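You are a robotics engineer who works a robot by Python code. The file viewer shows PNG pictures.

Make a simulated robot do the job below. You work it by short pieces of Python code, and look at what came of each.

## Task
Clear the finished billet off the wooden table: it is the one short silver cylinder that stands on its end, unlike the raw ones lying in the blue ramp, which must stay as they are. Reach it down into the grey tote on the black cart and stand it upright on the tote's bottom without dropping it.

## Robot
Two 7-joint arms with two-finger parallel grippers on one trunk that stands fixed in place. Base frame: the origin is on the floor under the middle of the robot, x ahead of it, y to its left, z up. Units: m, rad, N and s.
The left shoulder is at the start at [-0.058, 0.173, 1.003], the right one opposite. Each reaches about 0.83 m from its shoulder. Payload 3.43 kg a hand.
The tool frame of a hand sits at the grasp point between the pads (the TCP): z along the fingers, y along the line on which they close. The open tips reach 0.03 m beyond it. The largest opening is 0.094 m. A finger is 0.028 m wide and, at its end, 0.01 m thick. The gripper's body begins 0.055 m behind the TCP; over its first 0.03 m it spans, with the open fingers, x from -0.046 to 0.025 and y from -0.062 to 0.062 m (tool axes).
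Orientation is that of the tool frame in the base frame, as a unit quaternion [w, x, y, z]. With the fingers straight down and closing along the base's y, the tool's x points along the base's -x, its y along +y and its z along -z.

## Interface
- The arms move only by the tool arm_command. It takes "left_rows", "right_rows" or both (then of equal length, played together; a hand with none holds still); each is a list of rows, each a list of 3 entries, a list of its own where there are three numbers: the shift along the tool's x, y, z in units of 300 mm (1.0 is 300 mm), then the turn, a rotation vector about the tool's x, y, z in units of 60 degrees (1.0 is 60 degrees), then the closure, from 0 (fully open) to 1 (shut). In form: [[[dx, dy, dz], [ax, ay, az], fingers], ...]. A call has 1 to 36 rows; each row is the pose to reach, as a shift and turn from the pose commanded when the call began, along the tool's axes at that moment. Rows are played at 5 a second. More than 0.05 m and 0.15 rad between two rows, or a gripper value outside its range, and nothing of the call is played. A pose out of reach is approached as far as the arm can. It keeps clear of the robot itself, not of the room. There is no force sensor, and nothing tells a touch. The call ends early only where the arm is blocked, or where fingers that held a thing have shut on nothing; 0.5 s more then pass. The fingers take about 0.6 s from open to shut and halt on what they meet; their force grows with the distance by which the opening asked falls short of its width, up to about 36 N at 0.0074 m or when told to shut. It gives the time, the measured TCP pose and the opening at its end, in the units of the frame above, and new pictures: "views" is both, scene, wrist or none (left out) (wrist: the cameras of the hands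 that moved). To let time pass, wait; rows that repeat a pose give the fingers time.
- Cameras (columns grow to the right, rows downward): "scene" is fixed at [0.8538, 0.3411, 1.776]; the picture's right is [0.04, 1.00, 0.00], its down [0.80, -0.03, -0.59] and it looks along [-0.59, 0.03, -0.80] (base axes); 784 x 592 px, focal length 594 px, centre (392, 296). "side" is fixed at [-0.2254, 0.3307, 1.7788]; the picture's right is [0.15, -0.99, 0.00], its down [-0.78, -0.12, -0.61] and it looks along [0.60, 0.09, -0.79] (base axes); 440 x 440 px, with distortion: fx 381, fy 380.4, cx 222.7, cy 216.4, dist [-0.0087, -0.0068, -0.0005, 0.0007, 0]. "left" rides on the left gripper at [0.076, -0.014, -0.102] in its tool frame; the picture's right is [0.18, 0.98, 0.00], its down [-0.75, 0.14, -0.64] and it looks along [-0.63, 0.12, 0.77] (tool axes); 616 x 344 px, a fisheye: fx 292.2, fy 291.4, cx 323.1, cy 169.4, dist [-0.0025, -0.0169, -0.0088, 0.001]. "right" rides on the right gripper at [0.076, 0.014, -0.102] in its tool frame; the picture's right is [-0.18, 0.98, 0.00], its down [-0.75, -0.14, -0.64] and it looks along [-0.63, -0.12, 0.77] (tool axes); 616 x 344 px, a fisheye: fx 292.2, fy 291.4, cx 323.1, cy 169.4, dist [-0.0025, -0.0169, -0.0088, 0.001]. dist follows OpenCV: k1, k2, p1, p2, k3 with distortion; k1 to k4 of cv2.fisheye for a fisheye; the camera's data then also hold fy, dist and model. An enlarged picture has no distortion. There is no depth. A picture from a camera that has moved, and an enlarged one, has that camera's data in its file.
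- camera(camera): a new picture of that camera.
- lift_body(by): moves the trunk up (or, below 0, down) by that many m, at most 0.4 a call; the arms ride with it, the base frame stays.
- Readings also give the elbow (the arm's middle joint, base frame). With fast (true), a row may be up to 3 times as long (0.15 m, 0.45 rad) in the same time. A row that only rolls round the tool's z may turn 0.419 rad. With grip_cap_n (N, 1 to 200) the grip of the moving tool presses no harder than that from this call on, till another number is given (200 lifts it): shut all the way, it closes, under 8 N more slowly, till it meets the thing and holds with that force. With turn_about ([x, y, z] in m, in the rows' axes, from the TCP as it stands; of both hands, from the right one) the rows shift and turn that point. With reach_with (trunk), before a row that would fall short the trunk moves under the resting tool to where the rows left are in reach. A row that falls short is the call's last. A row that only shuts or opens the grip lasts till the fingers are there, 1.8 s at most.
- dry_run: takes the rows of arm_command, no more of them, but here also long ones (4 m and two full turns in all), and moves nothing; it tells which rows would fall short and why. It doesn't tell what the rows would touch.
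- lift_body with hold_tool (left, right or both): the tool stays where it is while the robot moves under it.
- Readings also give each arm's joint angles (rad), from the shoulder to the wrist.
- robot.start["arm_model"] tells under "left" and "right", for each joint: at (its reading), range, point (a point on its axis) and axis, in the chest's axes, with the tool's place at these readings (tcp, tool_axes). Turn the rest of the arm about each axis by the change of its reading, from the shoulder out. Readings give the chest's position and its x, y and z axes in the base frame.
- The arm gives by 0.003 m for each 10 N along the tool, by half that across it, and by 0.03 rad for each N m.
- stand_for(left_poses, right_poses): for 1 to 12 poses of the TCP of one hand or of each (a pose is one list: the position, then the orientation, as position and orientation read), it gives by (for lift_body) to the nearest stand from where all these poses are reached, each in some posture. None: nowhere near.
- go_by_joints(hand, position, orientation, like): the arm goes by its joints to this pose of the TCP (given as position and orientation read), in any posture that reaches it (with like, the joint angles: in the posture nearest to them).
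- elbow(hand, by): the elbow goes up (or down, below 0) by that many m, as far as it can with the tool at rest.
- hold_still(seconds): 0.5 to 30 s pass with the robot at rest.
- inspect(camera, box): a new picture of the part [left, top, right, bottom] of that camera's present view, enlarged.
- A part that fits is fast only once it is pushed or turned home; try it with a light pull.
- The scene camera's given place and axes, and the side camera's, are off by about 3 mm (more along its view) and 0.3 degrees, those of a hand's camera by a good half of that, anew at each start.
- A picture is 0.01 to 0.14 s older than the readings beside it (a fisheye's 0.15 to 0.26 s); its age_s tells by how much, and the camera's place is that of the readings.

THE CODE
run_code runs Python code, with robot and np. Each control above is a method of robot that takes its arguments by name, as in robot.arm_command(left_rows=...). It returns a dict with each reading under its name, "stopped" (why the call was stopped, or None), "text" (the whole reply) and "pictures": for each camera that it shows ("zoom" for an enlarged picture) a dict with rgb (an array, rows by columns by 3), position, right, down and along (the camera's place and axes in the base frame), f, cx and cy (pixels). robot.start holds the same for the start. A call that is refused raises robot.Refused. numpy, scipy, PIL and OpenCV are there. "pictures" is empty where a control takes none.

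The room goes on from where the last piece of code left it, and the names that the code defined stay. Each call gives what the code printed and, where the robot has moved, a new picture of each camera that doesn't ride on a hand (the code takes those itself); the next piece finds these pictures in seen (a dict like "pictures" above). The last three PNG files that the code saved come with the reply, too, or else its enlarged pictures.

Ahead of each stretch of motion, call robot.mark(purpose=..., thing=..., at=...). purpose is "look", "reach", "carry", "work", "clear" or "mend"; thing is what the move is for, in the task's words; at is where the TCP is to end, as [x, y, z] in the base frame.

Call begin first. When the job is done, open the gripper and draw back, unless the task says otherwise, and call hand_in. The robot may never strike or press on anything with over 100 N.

Request:
begin()

```text
The code runs in /workdir/runs/start0.
t: 0.0
left_position: [0.2484, 0.35, 1.224]
left_orientation: [0.0, 0.0, 1.0, -0.001]
left_finger_gap: 0.0939
left_joint angles: [0.262, -0.12, 0.188, 1.192, -0.326, 1.874, -0.227]
left_elbow: [-0.0168, 0.2764, 1.3073]
right_position: [0.2912, 0.0515, 1.1596]
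right_orientation: [0.0, 0.0, 1.0, 0.0]
right_finger_gap: 0.094
right_joint angles: [-0.846, 0.405, 0.037, 1.203, -0.349, 1.707, 0.84]
right_elbow: [0.0884, -0.1567, 1.2946]
trunk travel left (down, up): [-0.28, 0.055]
chest position: [-0.087, 0.0001, 1.0076]
chest axes: [[0.9897, -0.0002, -0.143], [0.0002, 1.0, 0.0], [0.143, 0.0, 0.9897]]
at 0 s; pictures: scene, side
```

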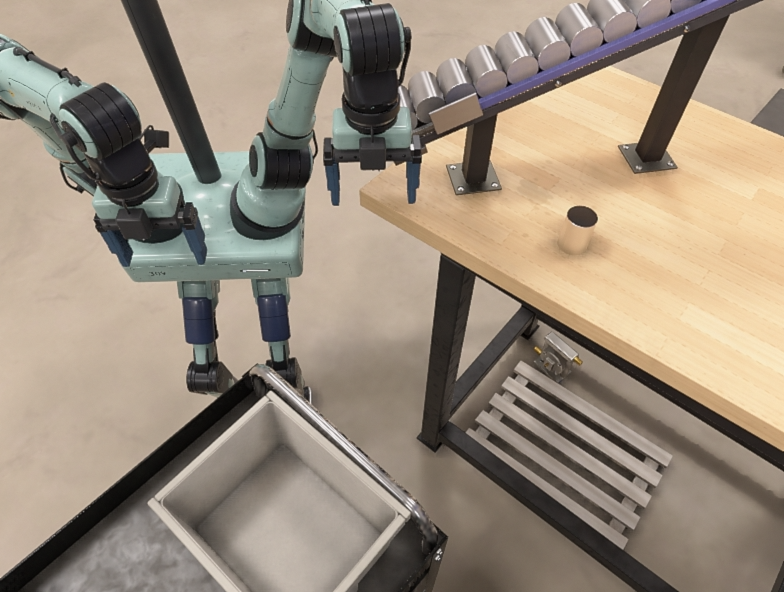

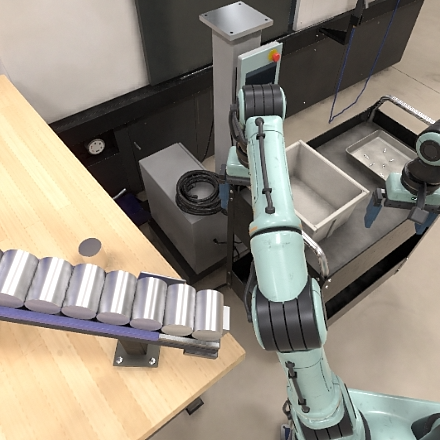

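```python
import numpy as np, cv2
from PIL import Image
print(robot.start.keys())
print(robot.start['arm_model'])
P={}
for c in ['scene','side','left','right']:
    r=robot.camera(camera=c)
    p=r['pictures'][c]; P[c]=p
    print(c,{k:v for k,v in p.items() if k!='rgb'})
Image.fromarray(P['left']['rgb']).save('l.png')
Image.fromarray(P['right']['rgb']).save('r.png')
```

```text
dict_keys(['stopped', 'text', 't', 'left_position', 'left_orientation', 'left_finger_gap', 'left_joint angles', 'left_elbow', 'right_position', 'right_orientation', 'right_finger_gap', 'right_joint angles', 'right_elbow', 'trunk travel left (down, up)', 'chest position', 'chest axes', 'pictures', 'arm_model'])
{'left': {'at': [0.26145, -0.12025, 0.18884, 1.19241, -0.32673, 1.87431, -0.22672], 'range': [[-2.25147, 2.25147], [-1.46608, 2.05949], [-2.56563, 2.56563], [0.03491, 2.56563], [-2.86234, 2.86234], [-2.00713, 2.00713], [-3.00197, 3.00197]], 'point': [[0.03, 0.1192, -0.1485], [0.03, 0.1734, 0.0], [0.0188, 0.2036, 0.0912], [0.0278, 0.2776, 0.3072], [0.0946, 0.3069, 0.378], [0.2722, 0.3502, 0.4647], [0.2822, 0.3502, 0.3955]], 'axis': [[0.0, 0.3429, 0.9394], [-0.2585, 0.9074, -0.3312], [0.1159, -0.3113, -0.9432], [-0.0738, 0.9443, -0.3207], [-0.8777, -0.2142, -0.4288], [-0.2219, 0.9745, -0.0327], [-0.1432, 0.0006, 0.9897]], 'slides': [False, False, False, False, False, False, False], 'tcp': [0.3015, 0.3501, 0.2619], 'tool_axes': [[-0.9897, 0.0006, -0.1432], [0.0006, 1.0, -0.0005], [0.1432, -0.0006, -0.9897]]}, 'right': {'at': [-0.84718, 0.40579, 0.03683, 1.20288, -0.34959, 1.70693, 0.84003], 'range': [[-2.25147, 2.25147], [-1.46608, 2.05949], [-2.56563, 2.56563], [0.03491, 2.56563], [-2.86234, 2.86234], [-2.00713, 2.00713], [-3.00197, 3.00197]], 'point': [[0.03, -0.1192, -0.1485], [0.03, -0.1734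, 0.0], [0.0553, -0.177, 0.0933], [0.1348, -0.1569, 0.3065], [0.1966, -0.0982, 0.3619], [0.3252, 0.051, 0.4082], [0.3352, 0.0511, 0.339]], 'axis': [[0.0, 0.3429, -0.9394], [-0.7494, 0.6219, 0.227], [0.2613, -0.0372, 0.9645], [-0.7713, 0.5928, 0.2318], [0.6355, 0.7373, 0.2291], [-0.7367, 0.6679, -0.106], [0.1428, 0.0004, -0.9898]], 'slides': [False, False, False, False, False, False, False], 'tcp': [0.3545, 0.0511, 0.2053], 'tool_axes': [[-0.9898, 0.0006, -0.1428], [0.0006, 1.0, 0.0005], [0.1428, 0.0004, -0.9898]]}}
scene {'position': array([0.8538, 0.3411, 1.776 ]), 'right': array([0.0432, 0.9991, 0.    ]), 'down': array([ 0.8039, -0.0348, -0.5938]), 'along': array([-0.5932,  0.0257, -0.8046]), 'f': 594.3, 'cx': 392.0, 'cy': 296.0, 'age_s': 0.129}
side {'position': array([-0.2254,  0.3307,  1.7788]), 'right': array([ 0.1537, -0.9881,  0.    ]), 'down': array([-0.7846, -0.122 , -0.6079]), 'along': array([ 0.6007,  0.0934, -0.794 ]), 'f': 381.0, 'cx': 222.7, 'cy': 216.4, 'fy': 380.4, 'dist': array([-0.0087, -0.0068, -0.0005,  0.0007,  0.    ]), 'model': 'radial', 'age_s': 0.108}
left {'position': array([0.1708, 0.3365, 1.324 ]), 'right': array([-1.841e-01,  9.830e-01, -4.000e-04]), 'down': array([0.754 , 0.1415, 0.6414]), 'along': array([ 0.6304,  0.1179, -0.7672]), 'f': 292.2, 'cx': 323.1, 'cy': 169.4, 'fy': 291.4, 'dist': array([-0.0025, -0.0169, -0.0088,  0.001 ]), 'model': 'fisheye', 'age_s': 0.185}
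right {'position': array([0.216 , 0.0663, 1.2632]), 'right': array([0.1847, 0.9828, 0.0017]), 'down': array([ 0.7539, -0.1428,  0.6413]), 'along': array([ 0.6304, -0.1171, -0.7673]), 'f': 292.2, 'cx': 323.1, 'cy': 169.4, 'fy': 291.4, 'dist': array([-0.0025, -0.0169, -0.0088,  0.001 ]), 'model': 'fisheye', 'age_s': 0.224}
at 0 s; pictures: l.png, r.png
```

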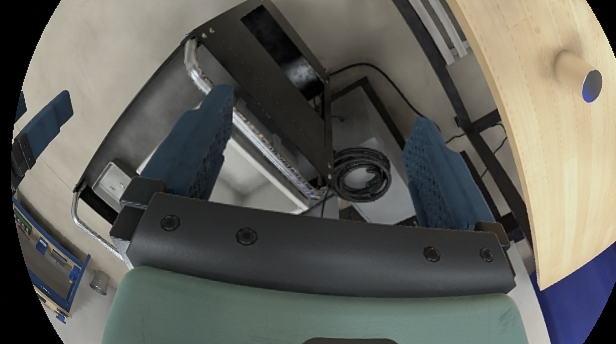

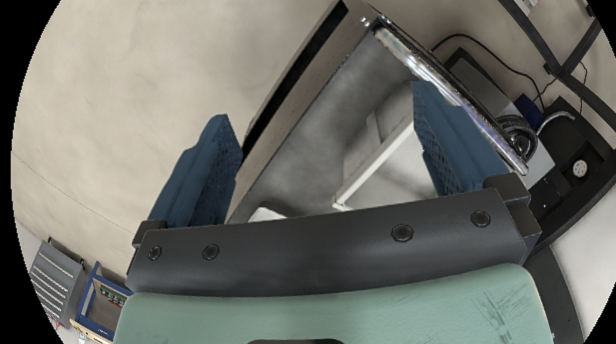

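```python
Z={}
def zoom(name,cam,box):
    r=robot.inspect(camera=cam,box=box)
    p=r['pictures']['zoom']; Z[name]=p
    Image.fromarray(p['rgb']).save(name+'.png')
    print(name,p['rgb'].shape,{k:v for k,v in p.items() if k!='rgb'})
zoom('sb','scene',[530,180,630,280])
zoom('db','side',[55,215,128,288])
zoom('lb','left',[535,25,615,115])
```

```text
sb (592, 784, 3) {'position': array([0.8538, 0.3411, 1.776 ]), 'right': array([0.0432, 0.9991, 0.    ]), 'down': array([ 0.8039, -0.0348, -0.5938]), 'along': array([-0.5932,  0.0257, -0.8046]), 'f': 3518.4, 'cx': -721.0, 'cy': 686.7, 'age_s': 0.129}
db (440, 440, 3) {'position': array([-0.2254,  0.3307,  1.7788]), 'right': array([ 0.1537, -0.9881,  0.    ]), 'down': array([-0.7846, -0.122 , -0.6079]), 'along': array([ 0.6007,  0.0934, -0.794 ]), 'f': 2279.9, 'cx': 1007.2, 'cy': 8.8, 'age_s': 0.108}
lb (616, 616, 3) {'position': array([0.1708, 0.3365, 1.324 ]), 'right': array([-1.841e-01,  9.830e-01, -4.000e-04]), 'down': array([0.754 , 0.1415, 0.6414]), 'along': array([ 0.6304,  0.1179, -0.7672]), 'f': 322.5, 'cx': -75.9, 'cy': 691.6, 'age_s': 0.185}
at 0 s; pictures: sb.png, db.png, lb.png
```

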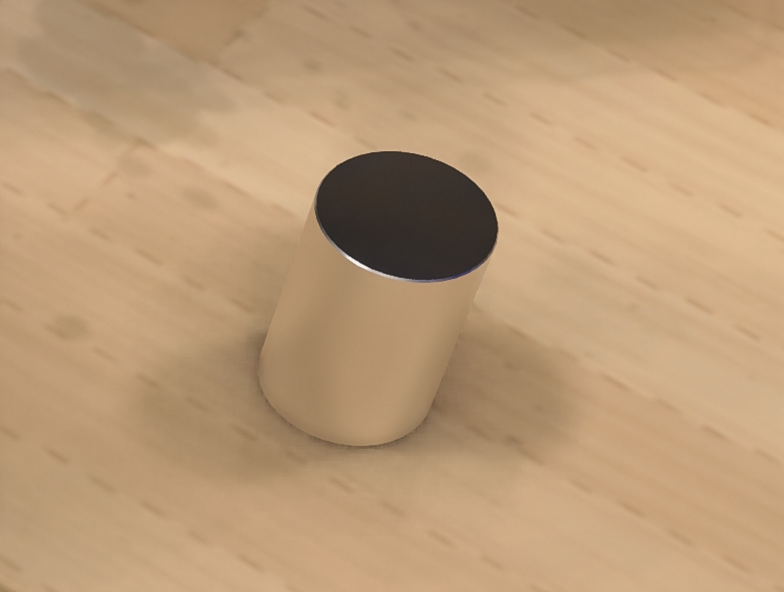

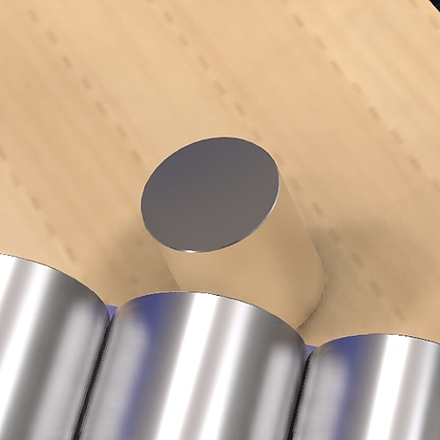

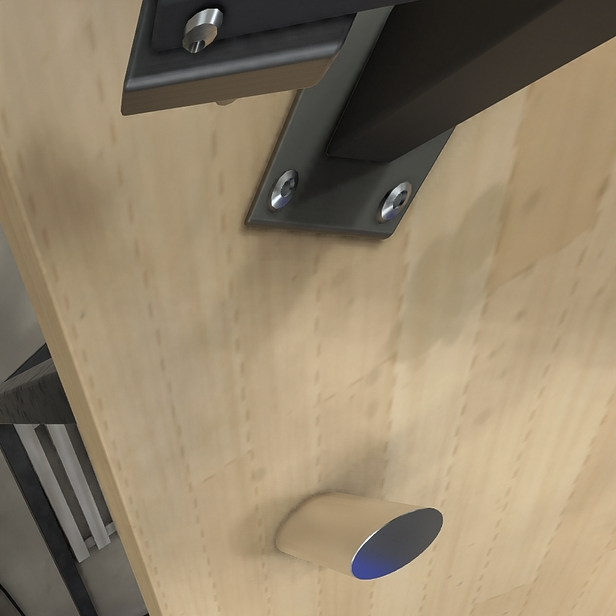

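```python
def ray(p,u,v):
    fx=p['f']; fy=p.get('fy',fx)
    m=p.get('model')
    if m is None:
        x=(u-p['cx'])/fx; y=(v-p['cy'])/fy
    else:
        K=np.array([[fx,0,p['cx']],[0,fy,p['cy']],[0,0,1.]])
        pt=np.array([[[u,v]]],float)
        if m=='fisheye': x,y=cv2.fisheye.undistortPoints(pt,K,np.array(p['dist']))[0,0]
        else: x,y=cv2.undistortPoints(pt,K,np.array(p['dist']))[0,0]
    d=x*np.array(p['right'])+y*np.array(p['down'])+np.array(p['along'])
    return np.array(p['position']),d/np.linalg.norm(d)
def proj(p,X):
    X=np.atleast_2d(np.array(X,float))-p['position']
    c=np.stack([X@p['right'],X@p['down'],X@p['along']],1)
    fx=p['f']; fy=p.get('fy',fx); m=p.get('model')
    K=np.array([[fx,0,p['cx']],[0,fy,p['cy']],[0,0,1.]])
    if m is None: return (c[:,:2]/c[:,2:])*[fx,fy]+[p['cx'],p['cy']]
    if m=='fisheye': return cv2.fisheye.projectPoints(c[None],np.zeros(3),np.zeros(3),K,np.array(p['dist']))[0][0]
    return cv2.projectPoints(c,np.zeros(3),np.zeros(3),K,np.array(p['dist']))[0][:,0]
def tri(*obs):
    A=np.zeros((3,3));b=np.zeros(3);rs=[ray(*o) for o in obs]
    for o,d in rs:
        M=np.eye(3)-np.outer(d,d);A+=M;b+=M@o
    X=np.linalg.solve(A,b)
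    return X,[float(np.linalg.norm(np.cross(X-o,d))) for o,d in rs]
def onz(p,u,v,z):
    o,d=ray(p,u,v); return o+d*(z-o[2])/d[2]
np.set_printoptions(precision=4,suppress=True)
print(tri((Z['sb'],407,216),(Z['db'],210,194.5)))
print(tri((Z['sb'],407,216),(Z['db'],210,194.5),(Z['lb'],398,543)))
zoom('st','scene',[130,350,460,592])
zoom('dt','side',[260,120,400,260])
zoom('dc','side',[220,70,440,330])
```

```text
(array([0.181 , 0.688 , 1.0675]), [0.003905388104341208, 0.0039053881043413998])
(array([0.178 , 0.6884, 1.07  ]), [0.006473171180650247, 0.0029485624363298985, 0.005407477661143201])
st (592, 784, 3) {'position': array([0.8538, 0.3411, 1.776 ]), 'right': array([0.0432, 0.9991, 0.    ]), 'down': array([ 0.8039, -0.0348, -0.5938]), 'along': array([-0.5932,  0.0257, -0.8046]), 'f': 1412.0, 'cx': 622.4, 'cy': -111.2, 'age_s': 0.129}
dt (440, 440, 3) {'position': array([-0.2254,  0.3307,  1.7788]), 'right': array([ 0.1537, -0.9881,  0.    ]), 'down': array([-0.7846, -0.122 , -0.6079]), 'along': array([ 0.6007,  0.0934, -0.794 ]), 'f': 1193.2, 'cx': -116.6, 'cy': 302.8, 'age_s': 0.108}
dc (440, 440, 3) {'position': array([-0.2254,  0.3307,  1.7788]), 'right': array([ 0.1537, -0.9881,  0.    ]), 'down': array([-0.7846, -0.122 , -0.6079]), 'along': array([ 0.6007,  0.0934, -0.794 ]), 'f': 640.9, 'cx': 54.1, 'cy': 247.6, 'age_s': 0.108}
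at 0 s; pictures: st.png, dt.png, dc.png
```

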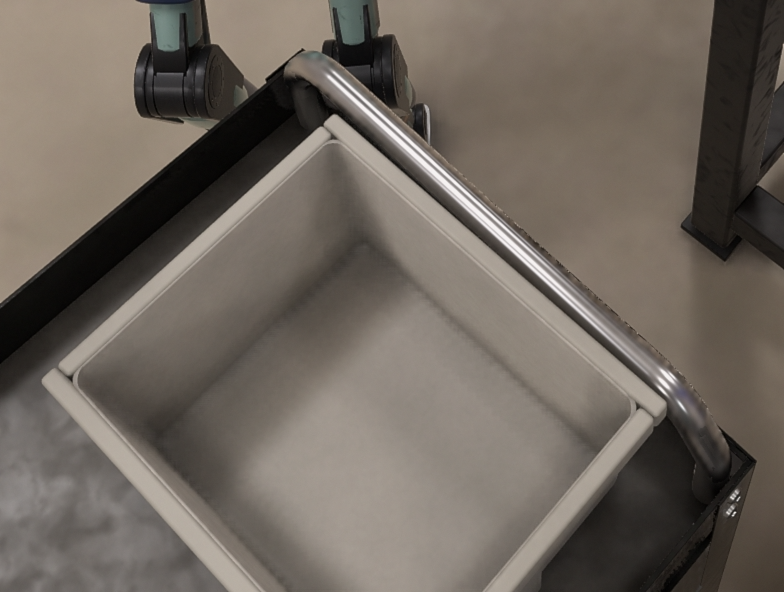

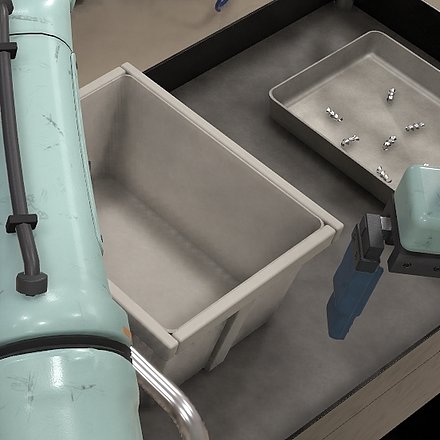

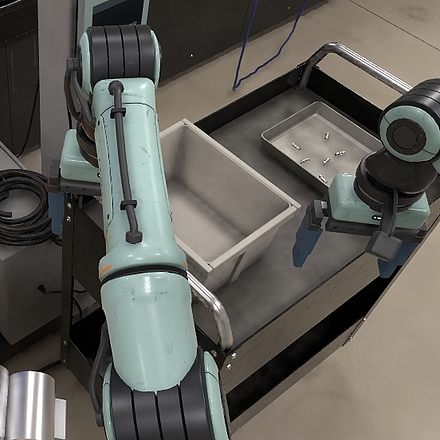

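```python
A,e=tri((Z['st'],335,138),(Z['dt'],172,333));print('A',A,e)
B,e=tri((Z['st'],72,378),(Z['dt'],326,224));print('B',B,e)
zr=(A[2]+B[2])/2
C=onz(Z['st'],639,405,zr);D=onz(Z['dt'],127,74,zr);print(C,D, np.linalg.norm(A-B),np.linalg.norm(A-C),np.linalg.norm(B-D),np.linalg.norm(C-D))
for z in [0.7,0.72,0.74,0.76,0.78,0.8]:
    print(z,onz(Z['st'],365,240,z),onz(Z['st'],155,440,z),onz(Z['st'],597,452,z),onz(Z['dt'],103,177,z))
zoom('st2','scene',[230,380,350,470])
zoom('st3','scene',[140,460,280,592])
zoom('dt2','side',[280,135,355,210])
```

```text
A [0.4248 0.172  0.9277] [0.0023113666991050785, 0.0023113666991050412]
B [0.5759 0.0288 0.9284] [0.002759205876799033, 0.0027592058767991834]
[0.6058 0.3616 0.9281] [0.7573 0.224  0.9281] 0.20823840563497534 0.2621302474403684 0.266513952035045 0.20465008258364453
0.7 [0.4006 0.1546 0.7   ] [0.5489 0.0103 0.7   ] [0.5714 0.3347 0.7   ] [0.8265 0.219  0.7   ]
0.72 [0.409 0.158 0.72 ] [0.5546 0.0165 0.72  ] [0.5767 0.3349 0.72  ] [0.807 0.221 0.72 ]
0.74 [0.4174 0.1615 0.74  ] [0.5602 0.0226 0.74  ] [0.5819 0.335  0.74  ] [0.7875 0.2231 0.74  ]
0.76 [0.4258 0.165  0.76  ] [0.5659 0.0288 0.76  ] [0.5872 0.3351 0.76  ] [0.768  0.2252 0.76  ]
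0.78 [0.4343 0.1684 0.78  ] [0.5716 0.0349 0.78  ] [0.5924 0.3352 0.78  ] [0.7485 0.2273 0.78  ]
0.8 [0.4427 0.1719 0.8   ] [0.5772 0.0411 0.8   ] [0.5976 0.3353 0.8   ] [0.729  0.2293 0.8   ]
st2 (592, 784, 3) {'position': array([0.8538, 0.3411, 1.776 ]), 'right': array([0.0432, 0.9991, 0.    ]), 'down': array([ 0.8039, -0.0348, -0.5938]), 'along': array([-0.5932,  0.0257, -0.8046]), 'f': 3882.9, 'cx': 1058.4, 'cy': -546.8, 'age_s': 0.129}
st3 (592, 784, 3) {'position': array([0.8538, 0.3411, 1.776 ]), 'right': array([0.0432, 0.9991, 0.    ]), 'down': array([ 0.8039, -0.0348, -0.5938]), 'along': array([-0.5932,  0.0257, -0.8046]), 'f': 2665.4, 'cx': 1208.2, 'cy': -735.5, 'age_s': 0.129}
dt2 (440, 440, 3) {'position': array([-0.2254,  0.3307,  1.7788]), 'right': array([ 0.1537, -0.9881,  0.    ]), 'down': array([-0.7846, -0.122 , -0.6079]), 'along': array([ 0.6007,  0.0934, -0.794 ]), 'f': 2229.5, 'cx': -335.1, 'cy': 477.4, 'age_s': 0.108}
at 0 s; pictures: st2.png, st3.png, dt2.png
```

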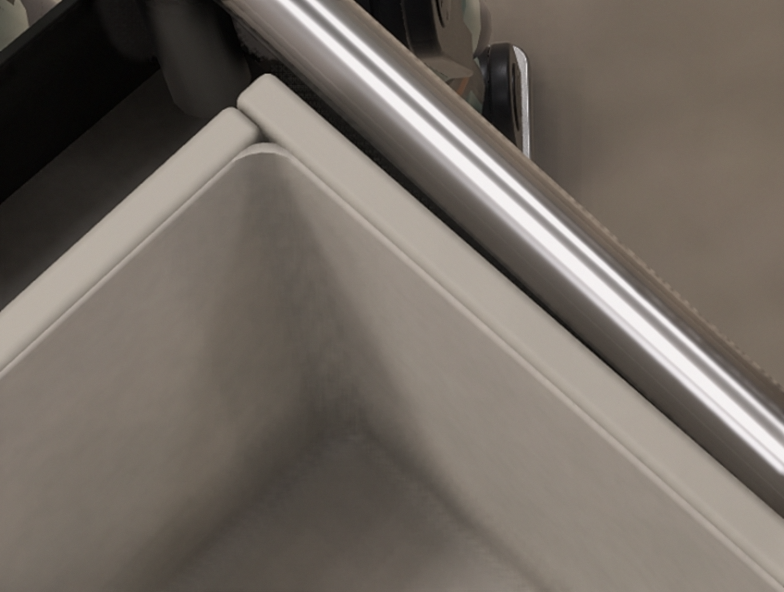

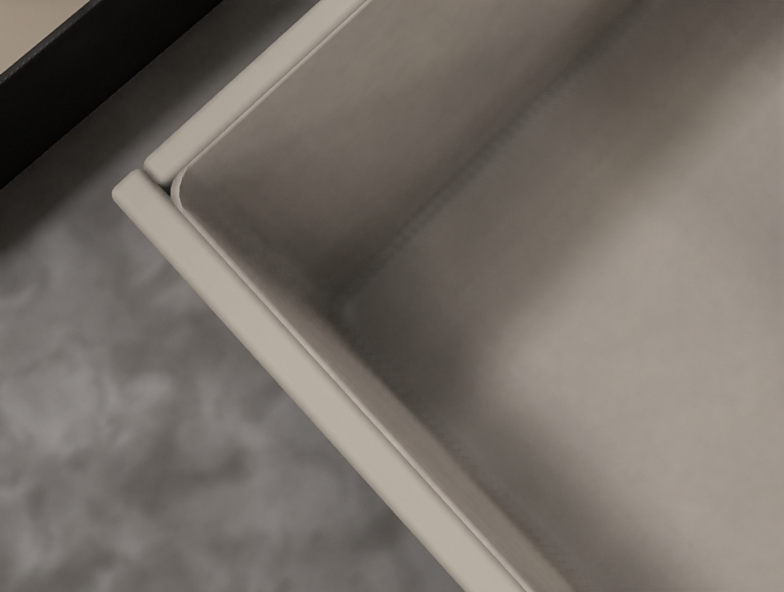

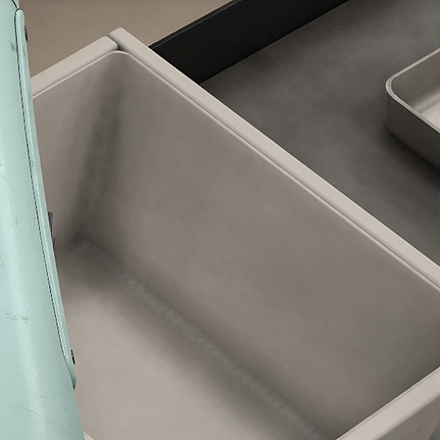

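```python
zoom('sr','scene',[380,0,660,210])
zoom('dr','side',[110,255,250,395])
zoom('dr2','side',[0,225,140,365])
```

```text
sr (592, 784, 3) {'position': array([0.8538, 0.3411, 1.776 ]), 'right': array([0.0432, 0.9991, 0.    ]), 'down': array([ 0.8039, -0.0348, -0.5938]), 'along': array([-0.5932,  0.0257, -0.8046]), 'f': 1664.1, 'cx': 33.6, 'cy': 828.8, 'age_s': 0.129}
dr (440, 440, 3) {'position': array([-0.2254,  0.3307,  1.7788]), 'right': array([ 0.1537, -0.9881,  0.    ]), 'down': array([-0.7846, -0.122 , -0.6079]), 'along': array([ 0.6007,  0.0934, -0.794 ]), 'f': 1188.3, 'cx': 353.9, 'cy': -120.6, 'age_s': 0.108}
dr2 (440, 440, 3) {'position': array([-0.2254,  0.3307,  1.7788]), 'right': array([ 0.1537, -0.9881,  0.    ]), 'down': array([-0.7846, -0.122 , -0.6079]), 'along': array([ 0.6007,  0.0934, -0.794 ]), 'f': 1182.7, 'cx': 696.8, 'cy': -26.4, 'age_s': 0.108}
at 0 s; pictures: sr.png, dr.png, dr2.png
```

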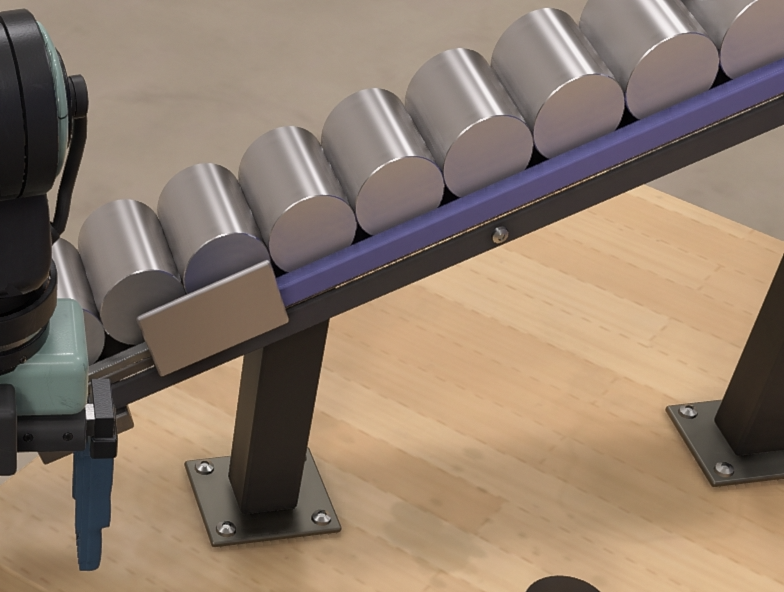

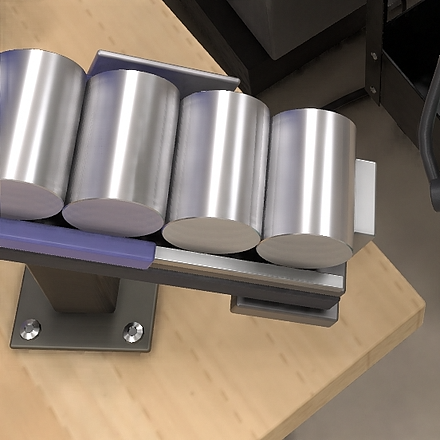

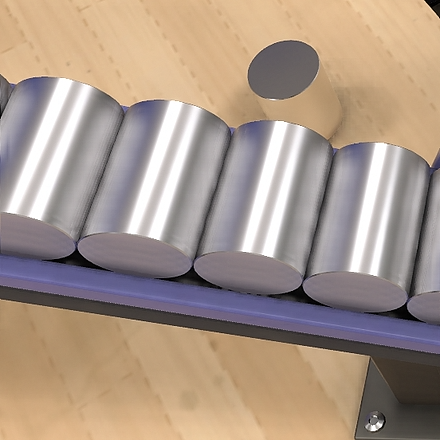

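```python
print('plate lo',tri((Z['sr'],138,318),(Z['dr'],240,80)))
print('plate hi',tri((Z['sr'],269,261),(Z['dr'],99,50)))
print('b2 front top',tri((Z['sr'],143,270),(Z['dr'],225,91)))
print('b3 front top',tri((Z['sr'],228,233),(Z['dr'],135,69)))
print('b4 front top',tri((Z['sr'],316,195),(Z['dr2'],385,142)))
print('b5 front top',tri((Z['sr'],405,156),(Z['dr2'],283,121)))
print('b6 front top',tri((Z['sr'],495,115),(Z['dr2'],178,100)))
print('b7 front top',tri((Z['sr'],585,74),(Z['dr2'],68,78)))
print('table corner',tri((P['scene'],360,192),(Z['dr'],426,307)))
# billet rim
from scipy.optimize import least_squares
def rimpts(name,seed,thr):
    im=Z[name]['rgb'].astype(int)
    m=((im[...,0]-im[...,2])<thr).astype(np.uint8)
    n,l=cv2.connectedComponents(m)
    mm=(l==l[seed[1],seed[0]]).astype(np.uint8)
    c=max(cv2.findContours(mm,cv2.RETR_EXTERNAL,cv2.CHAIN_APPROX_NONE)[0],key=len)[:,0]
    return c
def circ(name,c,z):
    Q=np.array([onz(Z[name],u,v,z)[:2] for u,v in c])
    f=least_squares(lambda a:np.linalg.norm(Q-a[:2],axis=1)-a[2],[*Q.mean(0),0.025],loss='soft_l1',f_scale=0.0005)
    return f.x,np.std(f.fun)
for n,s in [('sb',(407,216)),('db',(210,194)),('lb',(398,543))]:
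    c=rimpts(n,s,40)
    for z in [1.06,1.07,1.08]: print(n,z,circ(n,c,z))
bot=[(260,380),(270,405),(295,428),(330,442),(365,446),(400,438),(425,418)]
for z in [0.98,0.99,1.0,1.01]: print(z,circ('sb',bot,z))
```

```text
plate lo (array([0.0701, 0.4368, 1.1941]), [0.0030618561245553295, 0.003061856124555216])
plate hi (array([0.0611, 0.5088, 1.223 ]), [0.003240730141693637, 0.0032407301416935894])
b2 front top (array([0.0529, 0.4399, 1.2132]), [0.002890314294834936, 0.002890314294835015])
b3 front top (array([0.0486, 0.4855, 1.2324]), [0.002098424813157071, 0.0020984248131572358])
b4 front top (array([0.0433, 0.5314, 1.2508]), [0.0009731553383017655, 0.0009731553383015969])
b5 front top (array([0.0375, 0.578 , 1.2692]), [0.0009413445616617656, 0.0009413445616617992])
b6 front top (array([0.0313, 0.6237, 1.2879]), [0.0005547371741241796, 0.0005547371741239173])
b7 front top (array([0.0251, 0.6688, 1.3063]), [0.0006486087517973632, 0.0006486087517978323])
table corner (array([0.0294, 0.3195, 0.9914]), [0.0030568958843618403, 0.003056895884361886])
sb 1.06 (array([0.1755, 0.687 , 0.0252]), np.float64(0.00013797796643965024))
sb 1.07 (array([0.185 , 0.6822, 0.0248]), np.float64(0.0001360504224955834))
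sb 1.08 (array([0.1944, 0.6773, 0.0245]), np.float64(0.00013412290463743812))
db 1.06 (array([0.1867, 0.6964, 0.0254]), np.float64(0.00014328760450123084))
db 1.07 (array([0.181 , 0.6913, 0.025 ]), np.float64(0.00014129406944737524))
db 1.08 (array([0.1753, 0.6862, 0.0247]), np.float64(0.00013930053989508624))
lb 1.06 (array([0.1764, 0.7075, 0.0266]), np.float64(0.00037679880629278137))
lb 1.07 (array([0.1762, 0.6934, 0.0256]), np.float64(0.00036251969017908766))
lb 1.08 (array([0.176 , 0.6794, 0.0246]), np.float64(0.0003482411635541249))
0.98 (array([0.1668, 0.6914, 0.0257]), np.float64(0.00018205653113649592))
0.99 (array([0.1754, 0.687 , 0.0253]), np.float64(0.0001797653654670279))
1.0 (array([0.184 , 0.6826, 0.025 ]), np.float64(0.00017747444583752475))
1.01 (array([0.1927, 0.6782, 0.0247]), np.float64(0.00017518375158556793))
at 0 s; pictures: none, as the robot has not moved
```

```python
from scipy.spatial.transform import Rotation as R
AM=robot.start['arm_model']
def fk(q,hand='left',cp=None,ca=None):
    m=AM[hand]
    cp=np.array(robot.start['chest position'] if cp is None else cp); ca=np.array(robot.start['chest axes'] if ca is None else ca).T
    Rm=np.eye(3);t=np.zeros(3);pts=[];axs=[]
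    for i in range(7):
        p=np.array(m['point'][i]);a=np.array(m['axis'][i]);a=a/np.linalg.norm(a)
        pts.append(Rm@p+t);axs.append(Rm@a)
        Ri=R.from_rotvec(a*(q[i]-m['at'][i])).as_matrix()
        t=Rm@(p-Ri@p)+t;Rm=Rm@Ri
    tcp=Rm@np.array(m['tcp'])+t;T=Rm@np.array(m['tool_axes']).T
    return np.array(pts)@ca.T+cp,ca@tcp+cp,ca@T,np.array(axs)@ca.T
q0=np.array(robot.start['left_joint angles'])
print(fk(q0))
def q2R(q): return R.from_quat([q[1],q[2],q[3],q[0]])
def R2q(r): x=r.as_quat(); return [x[3],x[0],x[1],x[2]]
Rd=q2R([0,0,1,0])
def yawR(deg): return R.from_euler('z',deg,degrees=True)*Rd
def rows_from(p0,R0,poses):
    out=[]
    for p,Rr,g in poses:
        out.append([(R0.inv().apply(np.array(p)-p0)/0.3).tolist(),((R0.inv()*Rr).as_rotvec()/np.radians(60)).tolist(),float(g)])
    return out
p0=np.array(robot.start['left_position']);R0=q2R(robot.start['left_orientation'])
r=robot.dry_run(left_rows=rows_from(p0,R0,[([0.2,0.68,1.2],yawR(45),0),([0.181,0.688,1.045],yawR(45),0)]))
print(r)
print(robot.stand_for(left_poses=[[0.181,0.688,1.045,*R2q(yawR(45))],[0.59,0.197,0.83,*R2q(yawR(45))]]))
zoom('sa','scene',[220,0,500,240])
zoom('da','side',[170,70,400,440])
```

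```text
(array([[-0.0785,  0.1193,  0.8563],
       [-0.0573,  0.1735,  1.0033],
       [-0.0553,  0.2037,  1.0952],
       [-0.0154,  0.2777,  1.3076],
       [ 0.0608,  0.3071,  1.3681],
       [ 0.2489,  0.3506,  1.4285],
       [ 0.2489,  0.3506,  1.3586]]), array([0.249 , 0.3504, 1.2236]), array([[-1.    , -0.0001,  0.0004],
       [-0.0001,  1.    , -0.0012],
       [-0.0004, -0.0011, -1.    ]]), array([[ 0.1344,  0.3429,  0.9297],
       [-0.3036,  0.9074, -0.2907],
       [-0.0205, -0.3113, -0.9501],
       [-0.1201,  0.9442, -0.3067],
       [-0.9298, -0.2153, -0.2986],
       [-0.2252,  0.9743, -0.0012],
       [-0.0004,  0.0012,  1.    ]]))
{'stopped': None, 'text': 'left hand would fall short: row 1, 2 (row 1: joint 6 at its end (1 is at the shoulder); short by 0.14 m and 0.332 rad; another posture of the arm reaches the last pose; with reach_with the robot looks for a place from which the rows are in reach)', 'left hand would fall short': 'row 1, 2 (row 1: joint 6 at its end (1 is at the shoulder); short by 0.14 m and 0.332 rad; another posture of the arm reaches the last pose; with reach_with the robot looks for a place from which the rows are in reach)', 'pictures': {}}
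{'stopped': None, 'text': 'by: None', 'by': None, 'pictures': {}}
sa (592, 784, 3) {'position': array([0.8538, 0.3411, 1.776 ]), 'right': array([0.0432, 0.9991, 0.    ]), 'down': array([ 0.8039, -0.0348, -0.5938]), 'along': array([-0.5932,  0.0257, -0.8046]), 'f': 1466.0, 'cx': 470.9, 'cy': 730.1, 'age_s': 0.129}
da (440, 440, 3) {'position': array([-0.2254,  0.3307,  1.7788]), 'right': array([ 0.1537, -0.9881,  0.    ]), 'down': array([-0.7846, -0.122 , -0.6079]), 'along': array([ 0.6007,  0.0934, -0.794 ]), 'f': 449.8, 'cx': 169.2, 'cy': 173.5, 'age_s': 0.108}
at 0 s; pictures: scene, side, sa.png, da.png
```

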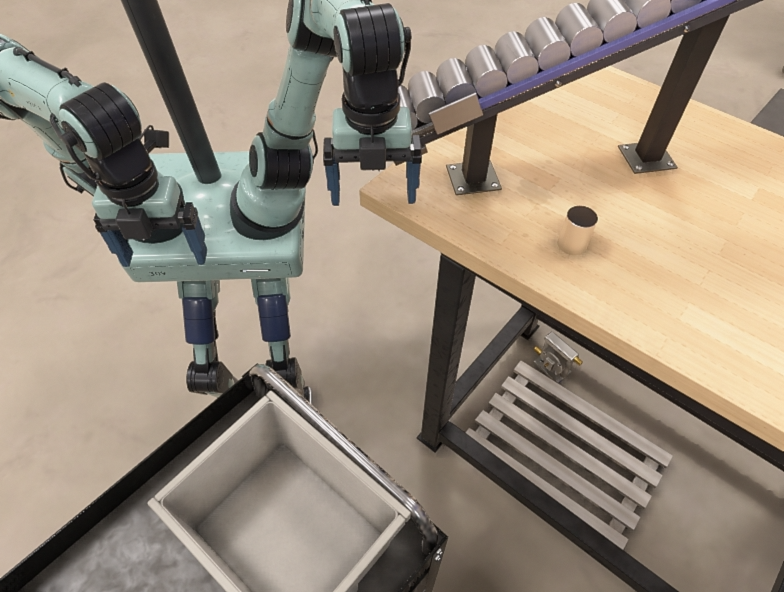

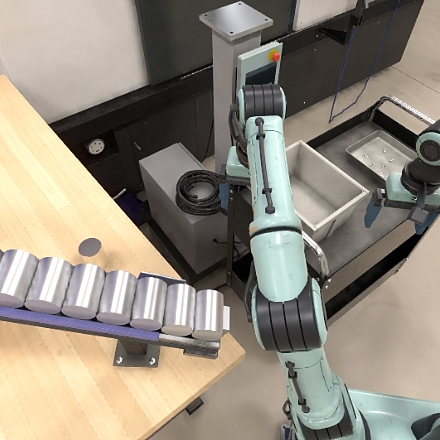

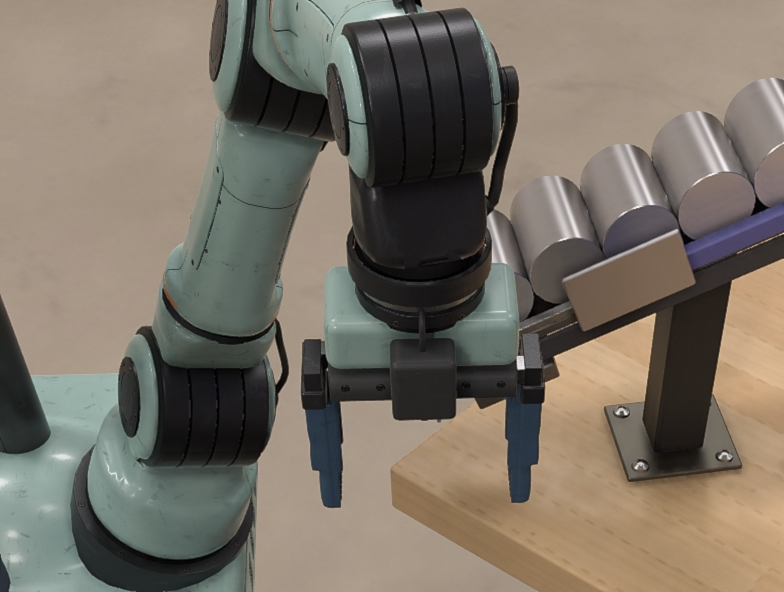

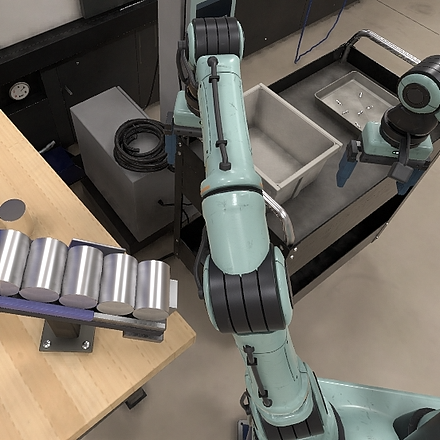

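```python
b2=np.array([0.0529,0.4399,1.2132]);b7=np.array([0.0251,0.6688,1.3063])
rd=(b7-b2)/np.linalg.norm(b7-b2);rn=np.cross(rd,[0,0,1]);rn/=np.linalg.norm(rn);ru=np.cross(rn,rd)
RM=np.array([rd,rn,ru]);print(RM)
def rl(X): return (np.array(X)-b2)@RM.T
print(rl([0.0701,0.4368,1.1941]),rl([0.0611,0.5088,1.223]))
for nm,o in [('blk front lo',((Z['sr'],45,464),(Z['lb'],122,113))),('blk front hi',((Z['sr'],133,424),(Z['lb'],320,83)))]:
    X,e=tri(*o);print(nm,X,e,rl(X))
for z in [1.12,1.14,1.16,1.18]:
    print(z,[rl(onz(Z['dr'],u,v,z)) for u,v in [(374,160),(375,234),(345,280),(335,322)]])
def boxd(L,lo,hi):
    d=np.maximum(np.array(lo)-L,L-np.array(hi)); return np.linalg.norm(np.maximum(d,0),axis=-1)+np.minimum(d.max(-1),0)
def rampd(X):
    L=rl(X)
    return np.minimum.reduce([boxd(L,[-0.085,-0.075,-0.06],[0.7,0.002,0.004]),boxd(L,[-0.10,-0.095,-0.10],[0.7,0.02,-0.03]),boxd(L,[-0.015,0,-0.06],[0.075,0.02,-0.012])])
lim=np.array(AM['left']['range'])
def spheres(q,**k):
    pts,tcp,T,ax=fk(q,**k);S,E,W=pts[1],pts[3],pts[5]
    C=[];r=[];n=[]
    for t in np.linspace(0,1,12): C.append(S+(E-S)*t);r.append(0.045);n.append('upper')
    C.append(E);r.append(0.065);n.append('elbow')
    for t in np.linspace(0,1,12): C.append(E+(W-E)*t);r.append(0.038);n.append('fore')
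    C.append(W);r.append(0.055);n.append('wrist')
    for z in [-0.17,-0.14,-0.11]: C.append(tcp+T@[0,0,z]);r.append(0.045);n.append('hand')
    for y in [-0.045,0.045]: C.append(tcp+T@[0,y,-0.08]);r.append(0.035);n.append('body')
    C.append(tcp+T@[0.08,-0.014,-0.108]);r.append(0.025);n.append('cam')
    return np.array(C),np.array(r),n
def clear(q,**k):
    C,r,n=spheres(q,**k);d=rampd(C)-r;i=d.argmin();return round(float(d[i]),4),n[i]
def tool(yaw,tilt): return R.from_euler('z',yaw,degrees=True)*R.from_euler('y',-tilt,degrees=True)*Rd
S0=fk(q0)[0][1]
def swiv(q,**k):
    pts=fk(q,**k)[0];S,E,W=pts[1],pts[3],pts[5];a=(W-S)/np.linalg.norm(W-S)
    rr=np.cross(a,[0,0,1]);rr/=np.linalg.norm(rr);u=np.cross(rr,a)
    return np.degrees(np.arctan2((E-S)@rr,(E-S)@u))
def ik(p,Rr,sw,qi,**k):
    def f(q):
        _,t,T,_=fk(q,**k)
        return np.r_[t-p,0.3*(R.from_matrix(T)*Rr.inv()).as_rotvec(),0.0005*(swiv(q,**k)-sw)]
    s=least_squares(f,np.clip(qi,lim[:,0]+1e-3,lim[:,1]-1e-3),bounds=(lim[:,0],lim[:,1]),max_nfev=60)
    return s.x,np.linalg.norm(s.fun)
print('start',clear(q0),swiv(q0))
G=np.array([0.181,0.688,1.043])
for tilt in [20,30,40]:
  for yaw in [70,90,110]:
    for sw in [0,20,40,60]:
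        q,e=ik(G,tool(yaw,tilt),sw,[0.8,0.5,0.3,1.0,0,1.2,0])
        print(tilt,yaw,sw,q.round(2),round(e,4),clear(q))
```

```text
[[-0.1118  0.9205  0.3744]
 [ 0.9927  0.1206 -0.    ]
 [ 0.0451 -0.3717  0.9273]]
[-0.0119  0.0167 -0.0158] [ 0.0662  0.0164 -0.0162]
blk front lo [0.0729 0.3869 1.0942] [0.0055822048766723505, 0.005582204876672206] [-0.0955  0.0134 -0.0897]
blk front hi [0.0717 0.4379 1.1242] [0.005322005265420186, 0.005322005265420198] [-0.0372  0.0184 -0.081 ]
1.12 [array([-0.1062,  0.0062, -0.0576]), array([-0.1077, -0.0386, -0.057 ]), array([-0.0928, -0.0653, -0.0631]), array([-0.0885, -0.0883, -0.0648])]
1.14 [array([-0.0986, -0.0028, -0.0391]), array([-0.1001, -0.0462, -0.0385]), array([-0.0856, -0.0721, -0.0444]), array([-0.0815, -0.0945, -0.046 ])]
1.16 [array([-0.0911, -0.0117, -0.0206]), array([-0.0925, -0.0538, -0.02  ]), array([-0.0785, -0.0789, -0.0257]), array([-0.0745, -0.1006, -0.0273])]
1.18 [array([-0.0835, -0.0207, -0.0021]), array([-0.0849, -0.0615, -0.0015]), array([-0.0714, -0.0857, -0.007 ]), array([-0.0675, -0.1067, -0.0085])]
start (0.0653, 'upper') -28.675739285365466
20 70 0 [ 0.95  0.17 -0.15  1.22 -0.04  1.02  0.11] 0.0 (-0.0027, 'fore')
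20 70 20 [ 0.27  0.29 -1.11  1.22  0.36  1.06 -0.13] 0.0 (0.0075, 'elbow')
20 70 40 [ 0.15  0.48 -1.52  1.22  0.73  1.17 -0.32] 0.0 (0.0144, 'elbow')
20 70 60 [ 0.17  0.67 -1.79  1.22  1.06  1.33 -0.46] 0.0 (0.0288, 'upper')
20 90 0 [ 0.85  0.2  -0.22  1.18 -0.18  1.09  0.55] 0.0 (-0.0039, 'upper')
20 90 20 [ 0.27  0.32 -1.07  1.18  0.21  1.09  0.33] 0.0 (0.0047, 'elbow')
20 90 40 [ 0.14  0.5  -1.49  1.18  0.58  1.17  0.12] 0.0 (0.0174, 'elbow')
20 90 60 [ 0.16  0.69 -1.77  1.18  0.92  1.3  -0.03] 0.0 (0.0326, 'upper')
20 110 0 [ 0.82  0.27 -0.22  1.07 -0.28  1.22  0.95] 0.0 (-0.0145, 'upper')
20 110 20 [ 0.36  0.37 -0.96  1.07  0.08  1.2   0.75] 0.0 (-0.0056, 'elbow')
20 110 40 [ 0.21  0.52 -1.4   1.07  0.44  1.25  0.56] 0.0 (0.0126, 'elbow')
20 110 60 [ 0.2   0.7  -1.71  1.07  0.78  1.35  0.41] 0.0 (0.0269, 'upper')
30 70 0 [ 0.7   0.08 -0.4   1.44 -0.08  0.74  0.15] 0.0 (-0.0005, 'fore')
30 70 20 [-0.09  0.27 -1.46  1.44  0.43  0.78 -0.2 ] 0.0 (0.0165, 'fore')
30 70 40 [-0.08  0.49 -1.72  1.44  0.85  0.92 -0.45] 0.0 (0.0328, 'fore')
30 70 60 [ 0.01  0.7  -1.91  1.44  1.19  1.12 -0.59] 0.0 (0.0357, 'wrist')
30 90 0 [ 0.56  0.12 -0.47  1.38 -0.34  0.84  0.7 ] 0.0 (0.013, 'fore')
30 90 20 [-0.07  0.3  -1.37  1.38  0.13  0.82  0.39] 0.0 (0.0333, 'elbow')
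30 90 40 [-0.09  0.51 -1.67  1.38  0.58  0.9   0.1 ] 0.0 (0.0479, 'elbow')
30 90 60 [-0.02  0.72 -1.88  1.38  0.96  1.06 -0.1 ] 0.0 (0.0645, 'upper')
30 110 0 [ 0.61  0.21 -0.37  1.25 -0.48  1.05  1.11] 0.0 (0.0063, 'upper')
30 110 20 [ 0.1   0.35 -1.16  1.25 -0.08  0.99  0.87] 0.0 (0.019, 'elbow')
30 110 40 [-0.    0.54 -1.54  1.25  0.34  1.02  0.63] 0.0 (0.0408, 'elbow')
30 110 60 [ 0.03  0.73 -1.81  1.25  0.71  1.13  0.42] 0.0 (0.0583, 'upper')
40 70 0 [ 2.25 -0.01  1.18  1.63 -0.23  0.46  0.28] 0.0009 (-0.0108, 'fore')
40 70 20 [ 2.25 -0.03  1.16  1.64 -0.16  0.45  0.23] 0.0105 (-0.0092, 'fore')
40 70 40 [ 2.25 -0.05  1.14  1.65 -0.1   0.44  0.18] 0.02 (-0.0078, 'fore')
40 70 60 [ 2.25 -0.07  1.12  1.66 -0.04  0.43  0.13] 0.0296 (-0.0065, 'fore')
40 90 0 [ 0.03  0.08 -0.97  1.56 -0.6   0.64  0.95] 0.0 (0.015, 'fore')
40 90 20 [-0.32  0.31 -1.58  1.56 -0.01  0.56  0.52] 0.0 (0.036, 'fore')
40 90 40 [-0.26  0.54 -1.78  1.56  0.59  0.64  0.09] 0.0 (0.0553, 'fore')
40 90 60 [-0.15  0.77 -1.95  1.56  1.03  0.82 -0.17] 0.0 (0.0662, 'wrist')
40 110 0 [ 0.39  0.18 -0.55  1.39 -0.72  0.93  1.33] 0.0 (0.0207, 'upper')
40 110 20 [-0.1   0.35 -1.31  1.39 -0.29  0.82  1.07] 0.0 (0.0388, 'elbow')
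40 110 40 [-0.15  0.57 -1.63  1.39  0.19  0.81  0.75] 0.0 (0.0651, 'elbow')
40 110 60 [-0.1   0.78 -1.86  1.39  0.64  0.9   0.47] 0.0 (0.083, 'upper')
at 0 s; pictures: none, as the robot has not moved
```

```python
zoom('rh','right',[330,0,540,190])
zoom('lh','left',[170,20,340,220])
tu=((C-A)+(D-B));tu[2]=0;tu/=np.linalg.norm(tu);tv=np.array([tu[1],-tu[0],0]);TC=(A+B+C+D)/4
print(tu,tv,TC)
def line_tri(obs,ax):
    # horizontal line along ax: solve offset & z
    nrm=np.array([ax[1],-ax[0],0]);M=[];b=[]
    for o in obs:
        p,d=ray(*o);n=np.cross(d,ax);n/=np.linalg.norm(n)
        M.append([n@nrm,n[2]]);b.append(n@(p-[TC[0],TC[1],0]))
    M=np.array(M);b=np.array(b);x=np.linalg.lstsq(M,b,rcond=None)[0]
    return x,M@x-b
print('handle',line_tri([(Z['st'],400,138),(Z['st'],600,322),(Z['dt'],140,373),(P['left'],265,148),(P['right'],470,112)],tu))
print('bottom BD',line_tri([(Z['st3'],380,368),(Z['st3'],480,470),(Z['dt2'],150,297),(Z['dt2'],280,412)],tu))
```

```text
rh (616, 616, 3) {'position': array([0.216 , 0.0663, 1.2632]), 'right': array([0.1847, 0.9828, 0.0017]), 'down': array([ 0.7539, -0.1428,  0.6413]), 'along': array([ 0.6304, -0.1171, -0.7673]), 'f': 552.8, 'cx': -13.2, 'cy': 529.6, 'age_s': 0.224}
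lh (616, 616, 3) {'position': array([0.1708, 0.3365, 1.324 ]), 'right': array([-0.1841,  0.983 , -0.0004]), 'down': array([0.754 , 0.1415, 0.6414]), 'along': array([ 0.6304,  0.1179, -0.7672]), 'f': 740.5, 'cx': 525.3, 'cy': 471.8, 'age_s': 0.185}
[0.6855 0.7281 0.    ] [ 0.7281 -0.6855  0.    ] [0.591  0.1966 0.9281]
handle (array([-0.1382,  0.8947]), array([ 0.0011, -0.0051,  0.    , -0.0032,  0.0066]))
bottom BD (array([0.0971, 0.7775]), array([-0.0006,  0.0006, -0.0019,  0.0019]))
at 0 s; pictures: rh.png, lh.png
```

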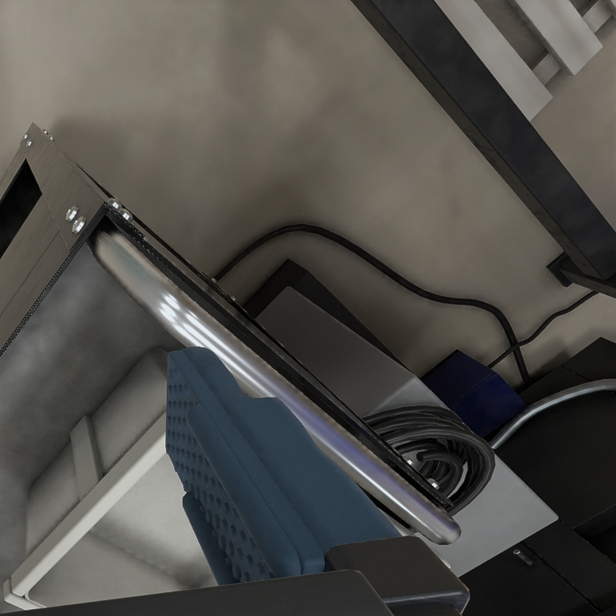

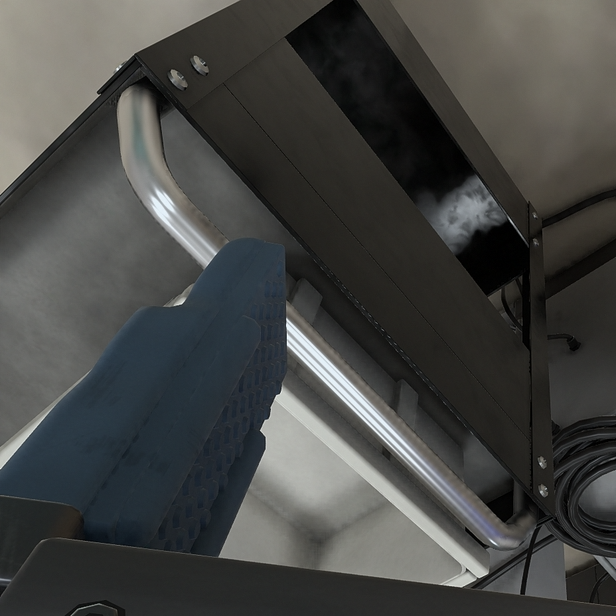

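```python
def tl(X): X=np.array(X)-[TC[0],TC[1],0]; return np.stack([X@tu,X@tv,X[...,2]],-1)
X,e=tri((Z['lh'],318,543),(Z['dt2'],85,237));print(tl(X),e)
def toted(X):
    L=tl(X)
    return np.minimum.reduce([boxd(L,[0.126,-0.115,0.77],[0.145,0.115,0.93]),boxd(L,[-0.145,-0.115,0.77],[-0.126,0.115,0.93]),boxd(L,[-0.145,0.097,0.77],[0.145,0.115,0.93]),boxd(L,[-0.145,-0.115,0.77],[0.145,-0.097,0.93])])
qr=np.array(robot.start['right_joint angles'])
CR,rR,nR=spheres(qr,hand='right')
_,tr,TR,_=fk(qr,'right')
ex=np.array([tr+TR@[0,y,z] for y in (-0.053,0.053) for z in (-0.04,-0.01,0.02)])
CR=np.r_[CR,ex];rR=np.r_[rR,[0.016]*6]
def clearR(q):
    Cc,r,n=spheres(q);d=(np.linalg.norm(Cc[:,None]-CR[None],axis=2)-r[:,None]-rR[None]).min(1);i=d.argmin();return round(float(d[i]),3),n[i]
def clearT(q):
    Cc,r,n=spheres(q);d=toted(Cc)-r;i=d.argmin();return round(float(d[i]),3),n[i]
for tilt in [26,30]:
  for yaw in [15,30,45]:
    for u,v in [(0.02,0.0),(0.04,0.0),(0.04,0.012),(0.055,0.0)]:
        p=TC+u*tu+v*tv;p[2]=0.826
        q,e=ik(p,tool(yaw,tilt),-10,[0,1.1,0,0.7,0,0.8,0])
        print(tilt,yaw,u,v,p,q.round(2),round(e,4),clearT(q),clearR(q))
```

```text
[0.1521 0.1303 0.744 ] [0.000797123248865489, 0.0007971232488654134]
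26 15 0.02 0.0 [0.6047 0.2112 0.826 ] [-0.13  0.93 -0.22  1.02 -0.45  0.64  0.5 ] 0.0 (0.005, 'body') (0.031, 'elbow')
26 15 0.04 0.0 [0.6184 0.2257 0.826 ] [-0.09  0.99 -0.21  0.9  -0.4   0.7   0.43] 0.0 (0.005, 'body') (0.036, 'elbow')
26 15 0.04 0.012 [0.6271 0.2175 0.826 ] [-0.1   1.03 -0.2   0.81 -0.39  0.74  0.42] 0.0 (0.017, 'body') (0.033, 'elbow')
26 15 0.055 0.0 [0.6287 0.2367 0.826 ] [-0.06  1.03 -0.2   0.78 -0.36  0.75  0.37] 0.0 (0.005, 'body') (0.042, 'elbow')
26 30 0.02 0.0 [0.6047 0.2112 0.826 ] [-0.16  0.98 -0.22  0.95 -0.58  0.76  0.86] 0.0 (0.003, 'cam') (0.019, 'elbow')
26 30 0.04 0.0 [0.6184 0.2257 0.826 ] [-0.12  1.04 -0.2   0.81 -0.53  0.81  0.78] 0.0 (0.009, 'body') (0.027, 'elbow')
26 30 0.04 0.012 [0.6271 0.2175 0.826 ] [-0.12  1.09 -0.2   0.7  -0.51  0.87  0.76] 0.0 (0.017, 'body') (0.027, 'elbow')
26 30 0.055 0.0 [0.6287 0.2367 0.826 ] [-0.09  1.1  -0.2   0.68 -0.49  0.87  0.71] 0.0 (0.009, 'body') (0.037, 'elbow')
26 45 0.02 0.0 [0.6047 0.2112 0.826 ] [-0.17  1.06 -0.21  0.8  -0.63  0.93  1.13] 0.0 (0.001, 'cam') (0.013, 'elbow')
26 45 0.04 0.0 [0.6184 0.2257 0.826 ] [-0.13  1.14 -0.2   0.62 -0.59  1.    1.04] 0.0 (0.016, 'body') (0.029, 'elbow')
26 45 0.04 0.012 [0.6271 0.2175 0.826 ] [-0.12  1.24 -0.19  0.42 -0.56  1.09  0.99] 0.0 (0.006, 'body') (0.045, 'elbow')
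26 45 0.055 0.0 [0.6287 0.2367 0.826 ] [-0.09  1.25 -0.19  0.37 -0.55  1.1   0.94] 0.0 (0.016, 'body') (0.055, 'elbow')
30 15 0.02 0.0 [0.6047 0.2112 0.826 ] [-0.15  0.9  -0.22  1.12 -0.56  0.53  0.62] 0.0 (0.003, 'body') (0.033, 'elbow')
30 15 0.04 0.0 [0.6184 0.2257 0.826 ] [-0.11  0.95 -0.21  1.01 -0.49  0.57  0.52] 0.0 (0.003, 'body') (0.036, 'elbow')
30 15 0.04 0.012 [0.6271 0.2175 0.826 ] [-0.11  0.99 -0.21  0.93 -0.48  0.61  0.51] 0.0 (0.015, 'body') (0.031, 'elbow')
30 15 0.055 0.0 [0.6287 0.2367 0.826 ] [-0.08  0.98 -0.2   0.91 -0.44  0.61  0.46] 0.0 (0.003, 'body') (0.04, 'elbow')
30 30 0.02 0.0 [0.6047 0.2112 0.826 ] [-0.18  0.95 -0.22  1.04 -0.71  0.67  0.99] 0.0 (-0.001, 'cam') (0.018, 'elbow')
30 30 0.04 0.0 [0.6184 0.2257 0.826 ] [-0.14  1.   -0.21  0.92 -0.65  0.71  0.9 ] 0.0 (0.007, 'body') (0.023, 'elbow')
30 30 0.04 0.012 [0.6271 0.2175 0.826 ] [-0.14  1.05 -0.21  0.83 -0.63  0.75  0.88] 0.0 (0.018, 'body') (0.021, 'elbow')
30 30 0.055 0.0 [0.6287 0.2367 0.826 ] [-0.11  1.04 -0.2   0.82 -0.61  0.75  0.83] 0.0 (0.007, 'body') (0.03, 'elbow')
30 45 0.02 0.0 [0.6047 0.2112 0.826 ] [-0.19  1.04 -0.21  0.89 -0.75  0.87  1.24] 0.0 (-0.003, 'cam') (0.008, 'elbow')
30 45 0.04 0.0 [0.6184 0.2257 0.826 ] [-0.15  1.1  -0.2   0.74 -0.7   0.91  1.15] 0.0 (0.016, 'body') (0.019, 'elbow')
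30 45 0.04 0.012 [0.6271 0.2175 0.826 ] [-0.15  1.16 -0.2   0.61 -0.67  0.97  1.11] 0.0 (0.006, 'body') (0.026, 'elbow')
30 45 0.055 0.0 [0.6287 0.2367 0.826 ] [-0.12  1.16 -0.2   0.6  -0.66  0.96  1.07] 0.0 (0.016, 'body') (0.033, 'elbow')
at 0 s; pictures: none, as the robot has not moved
```

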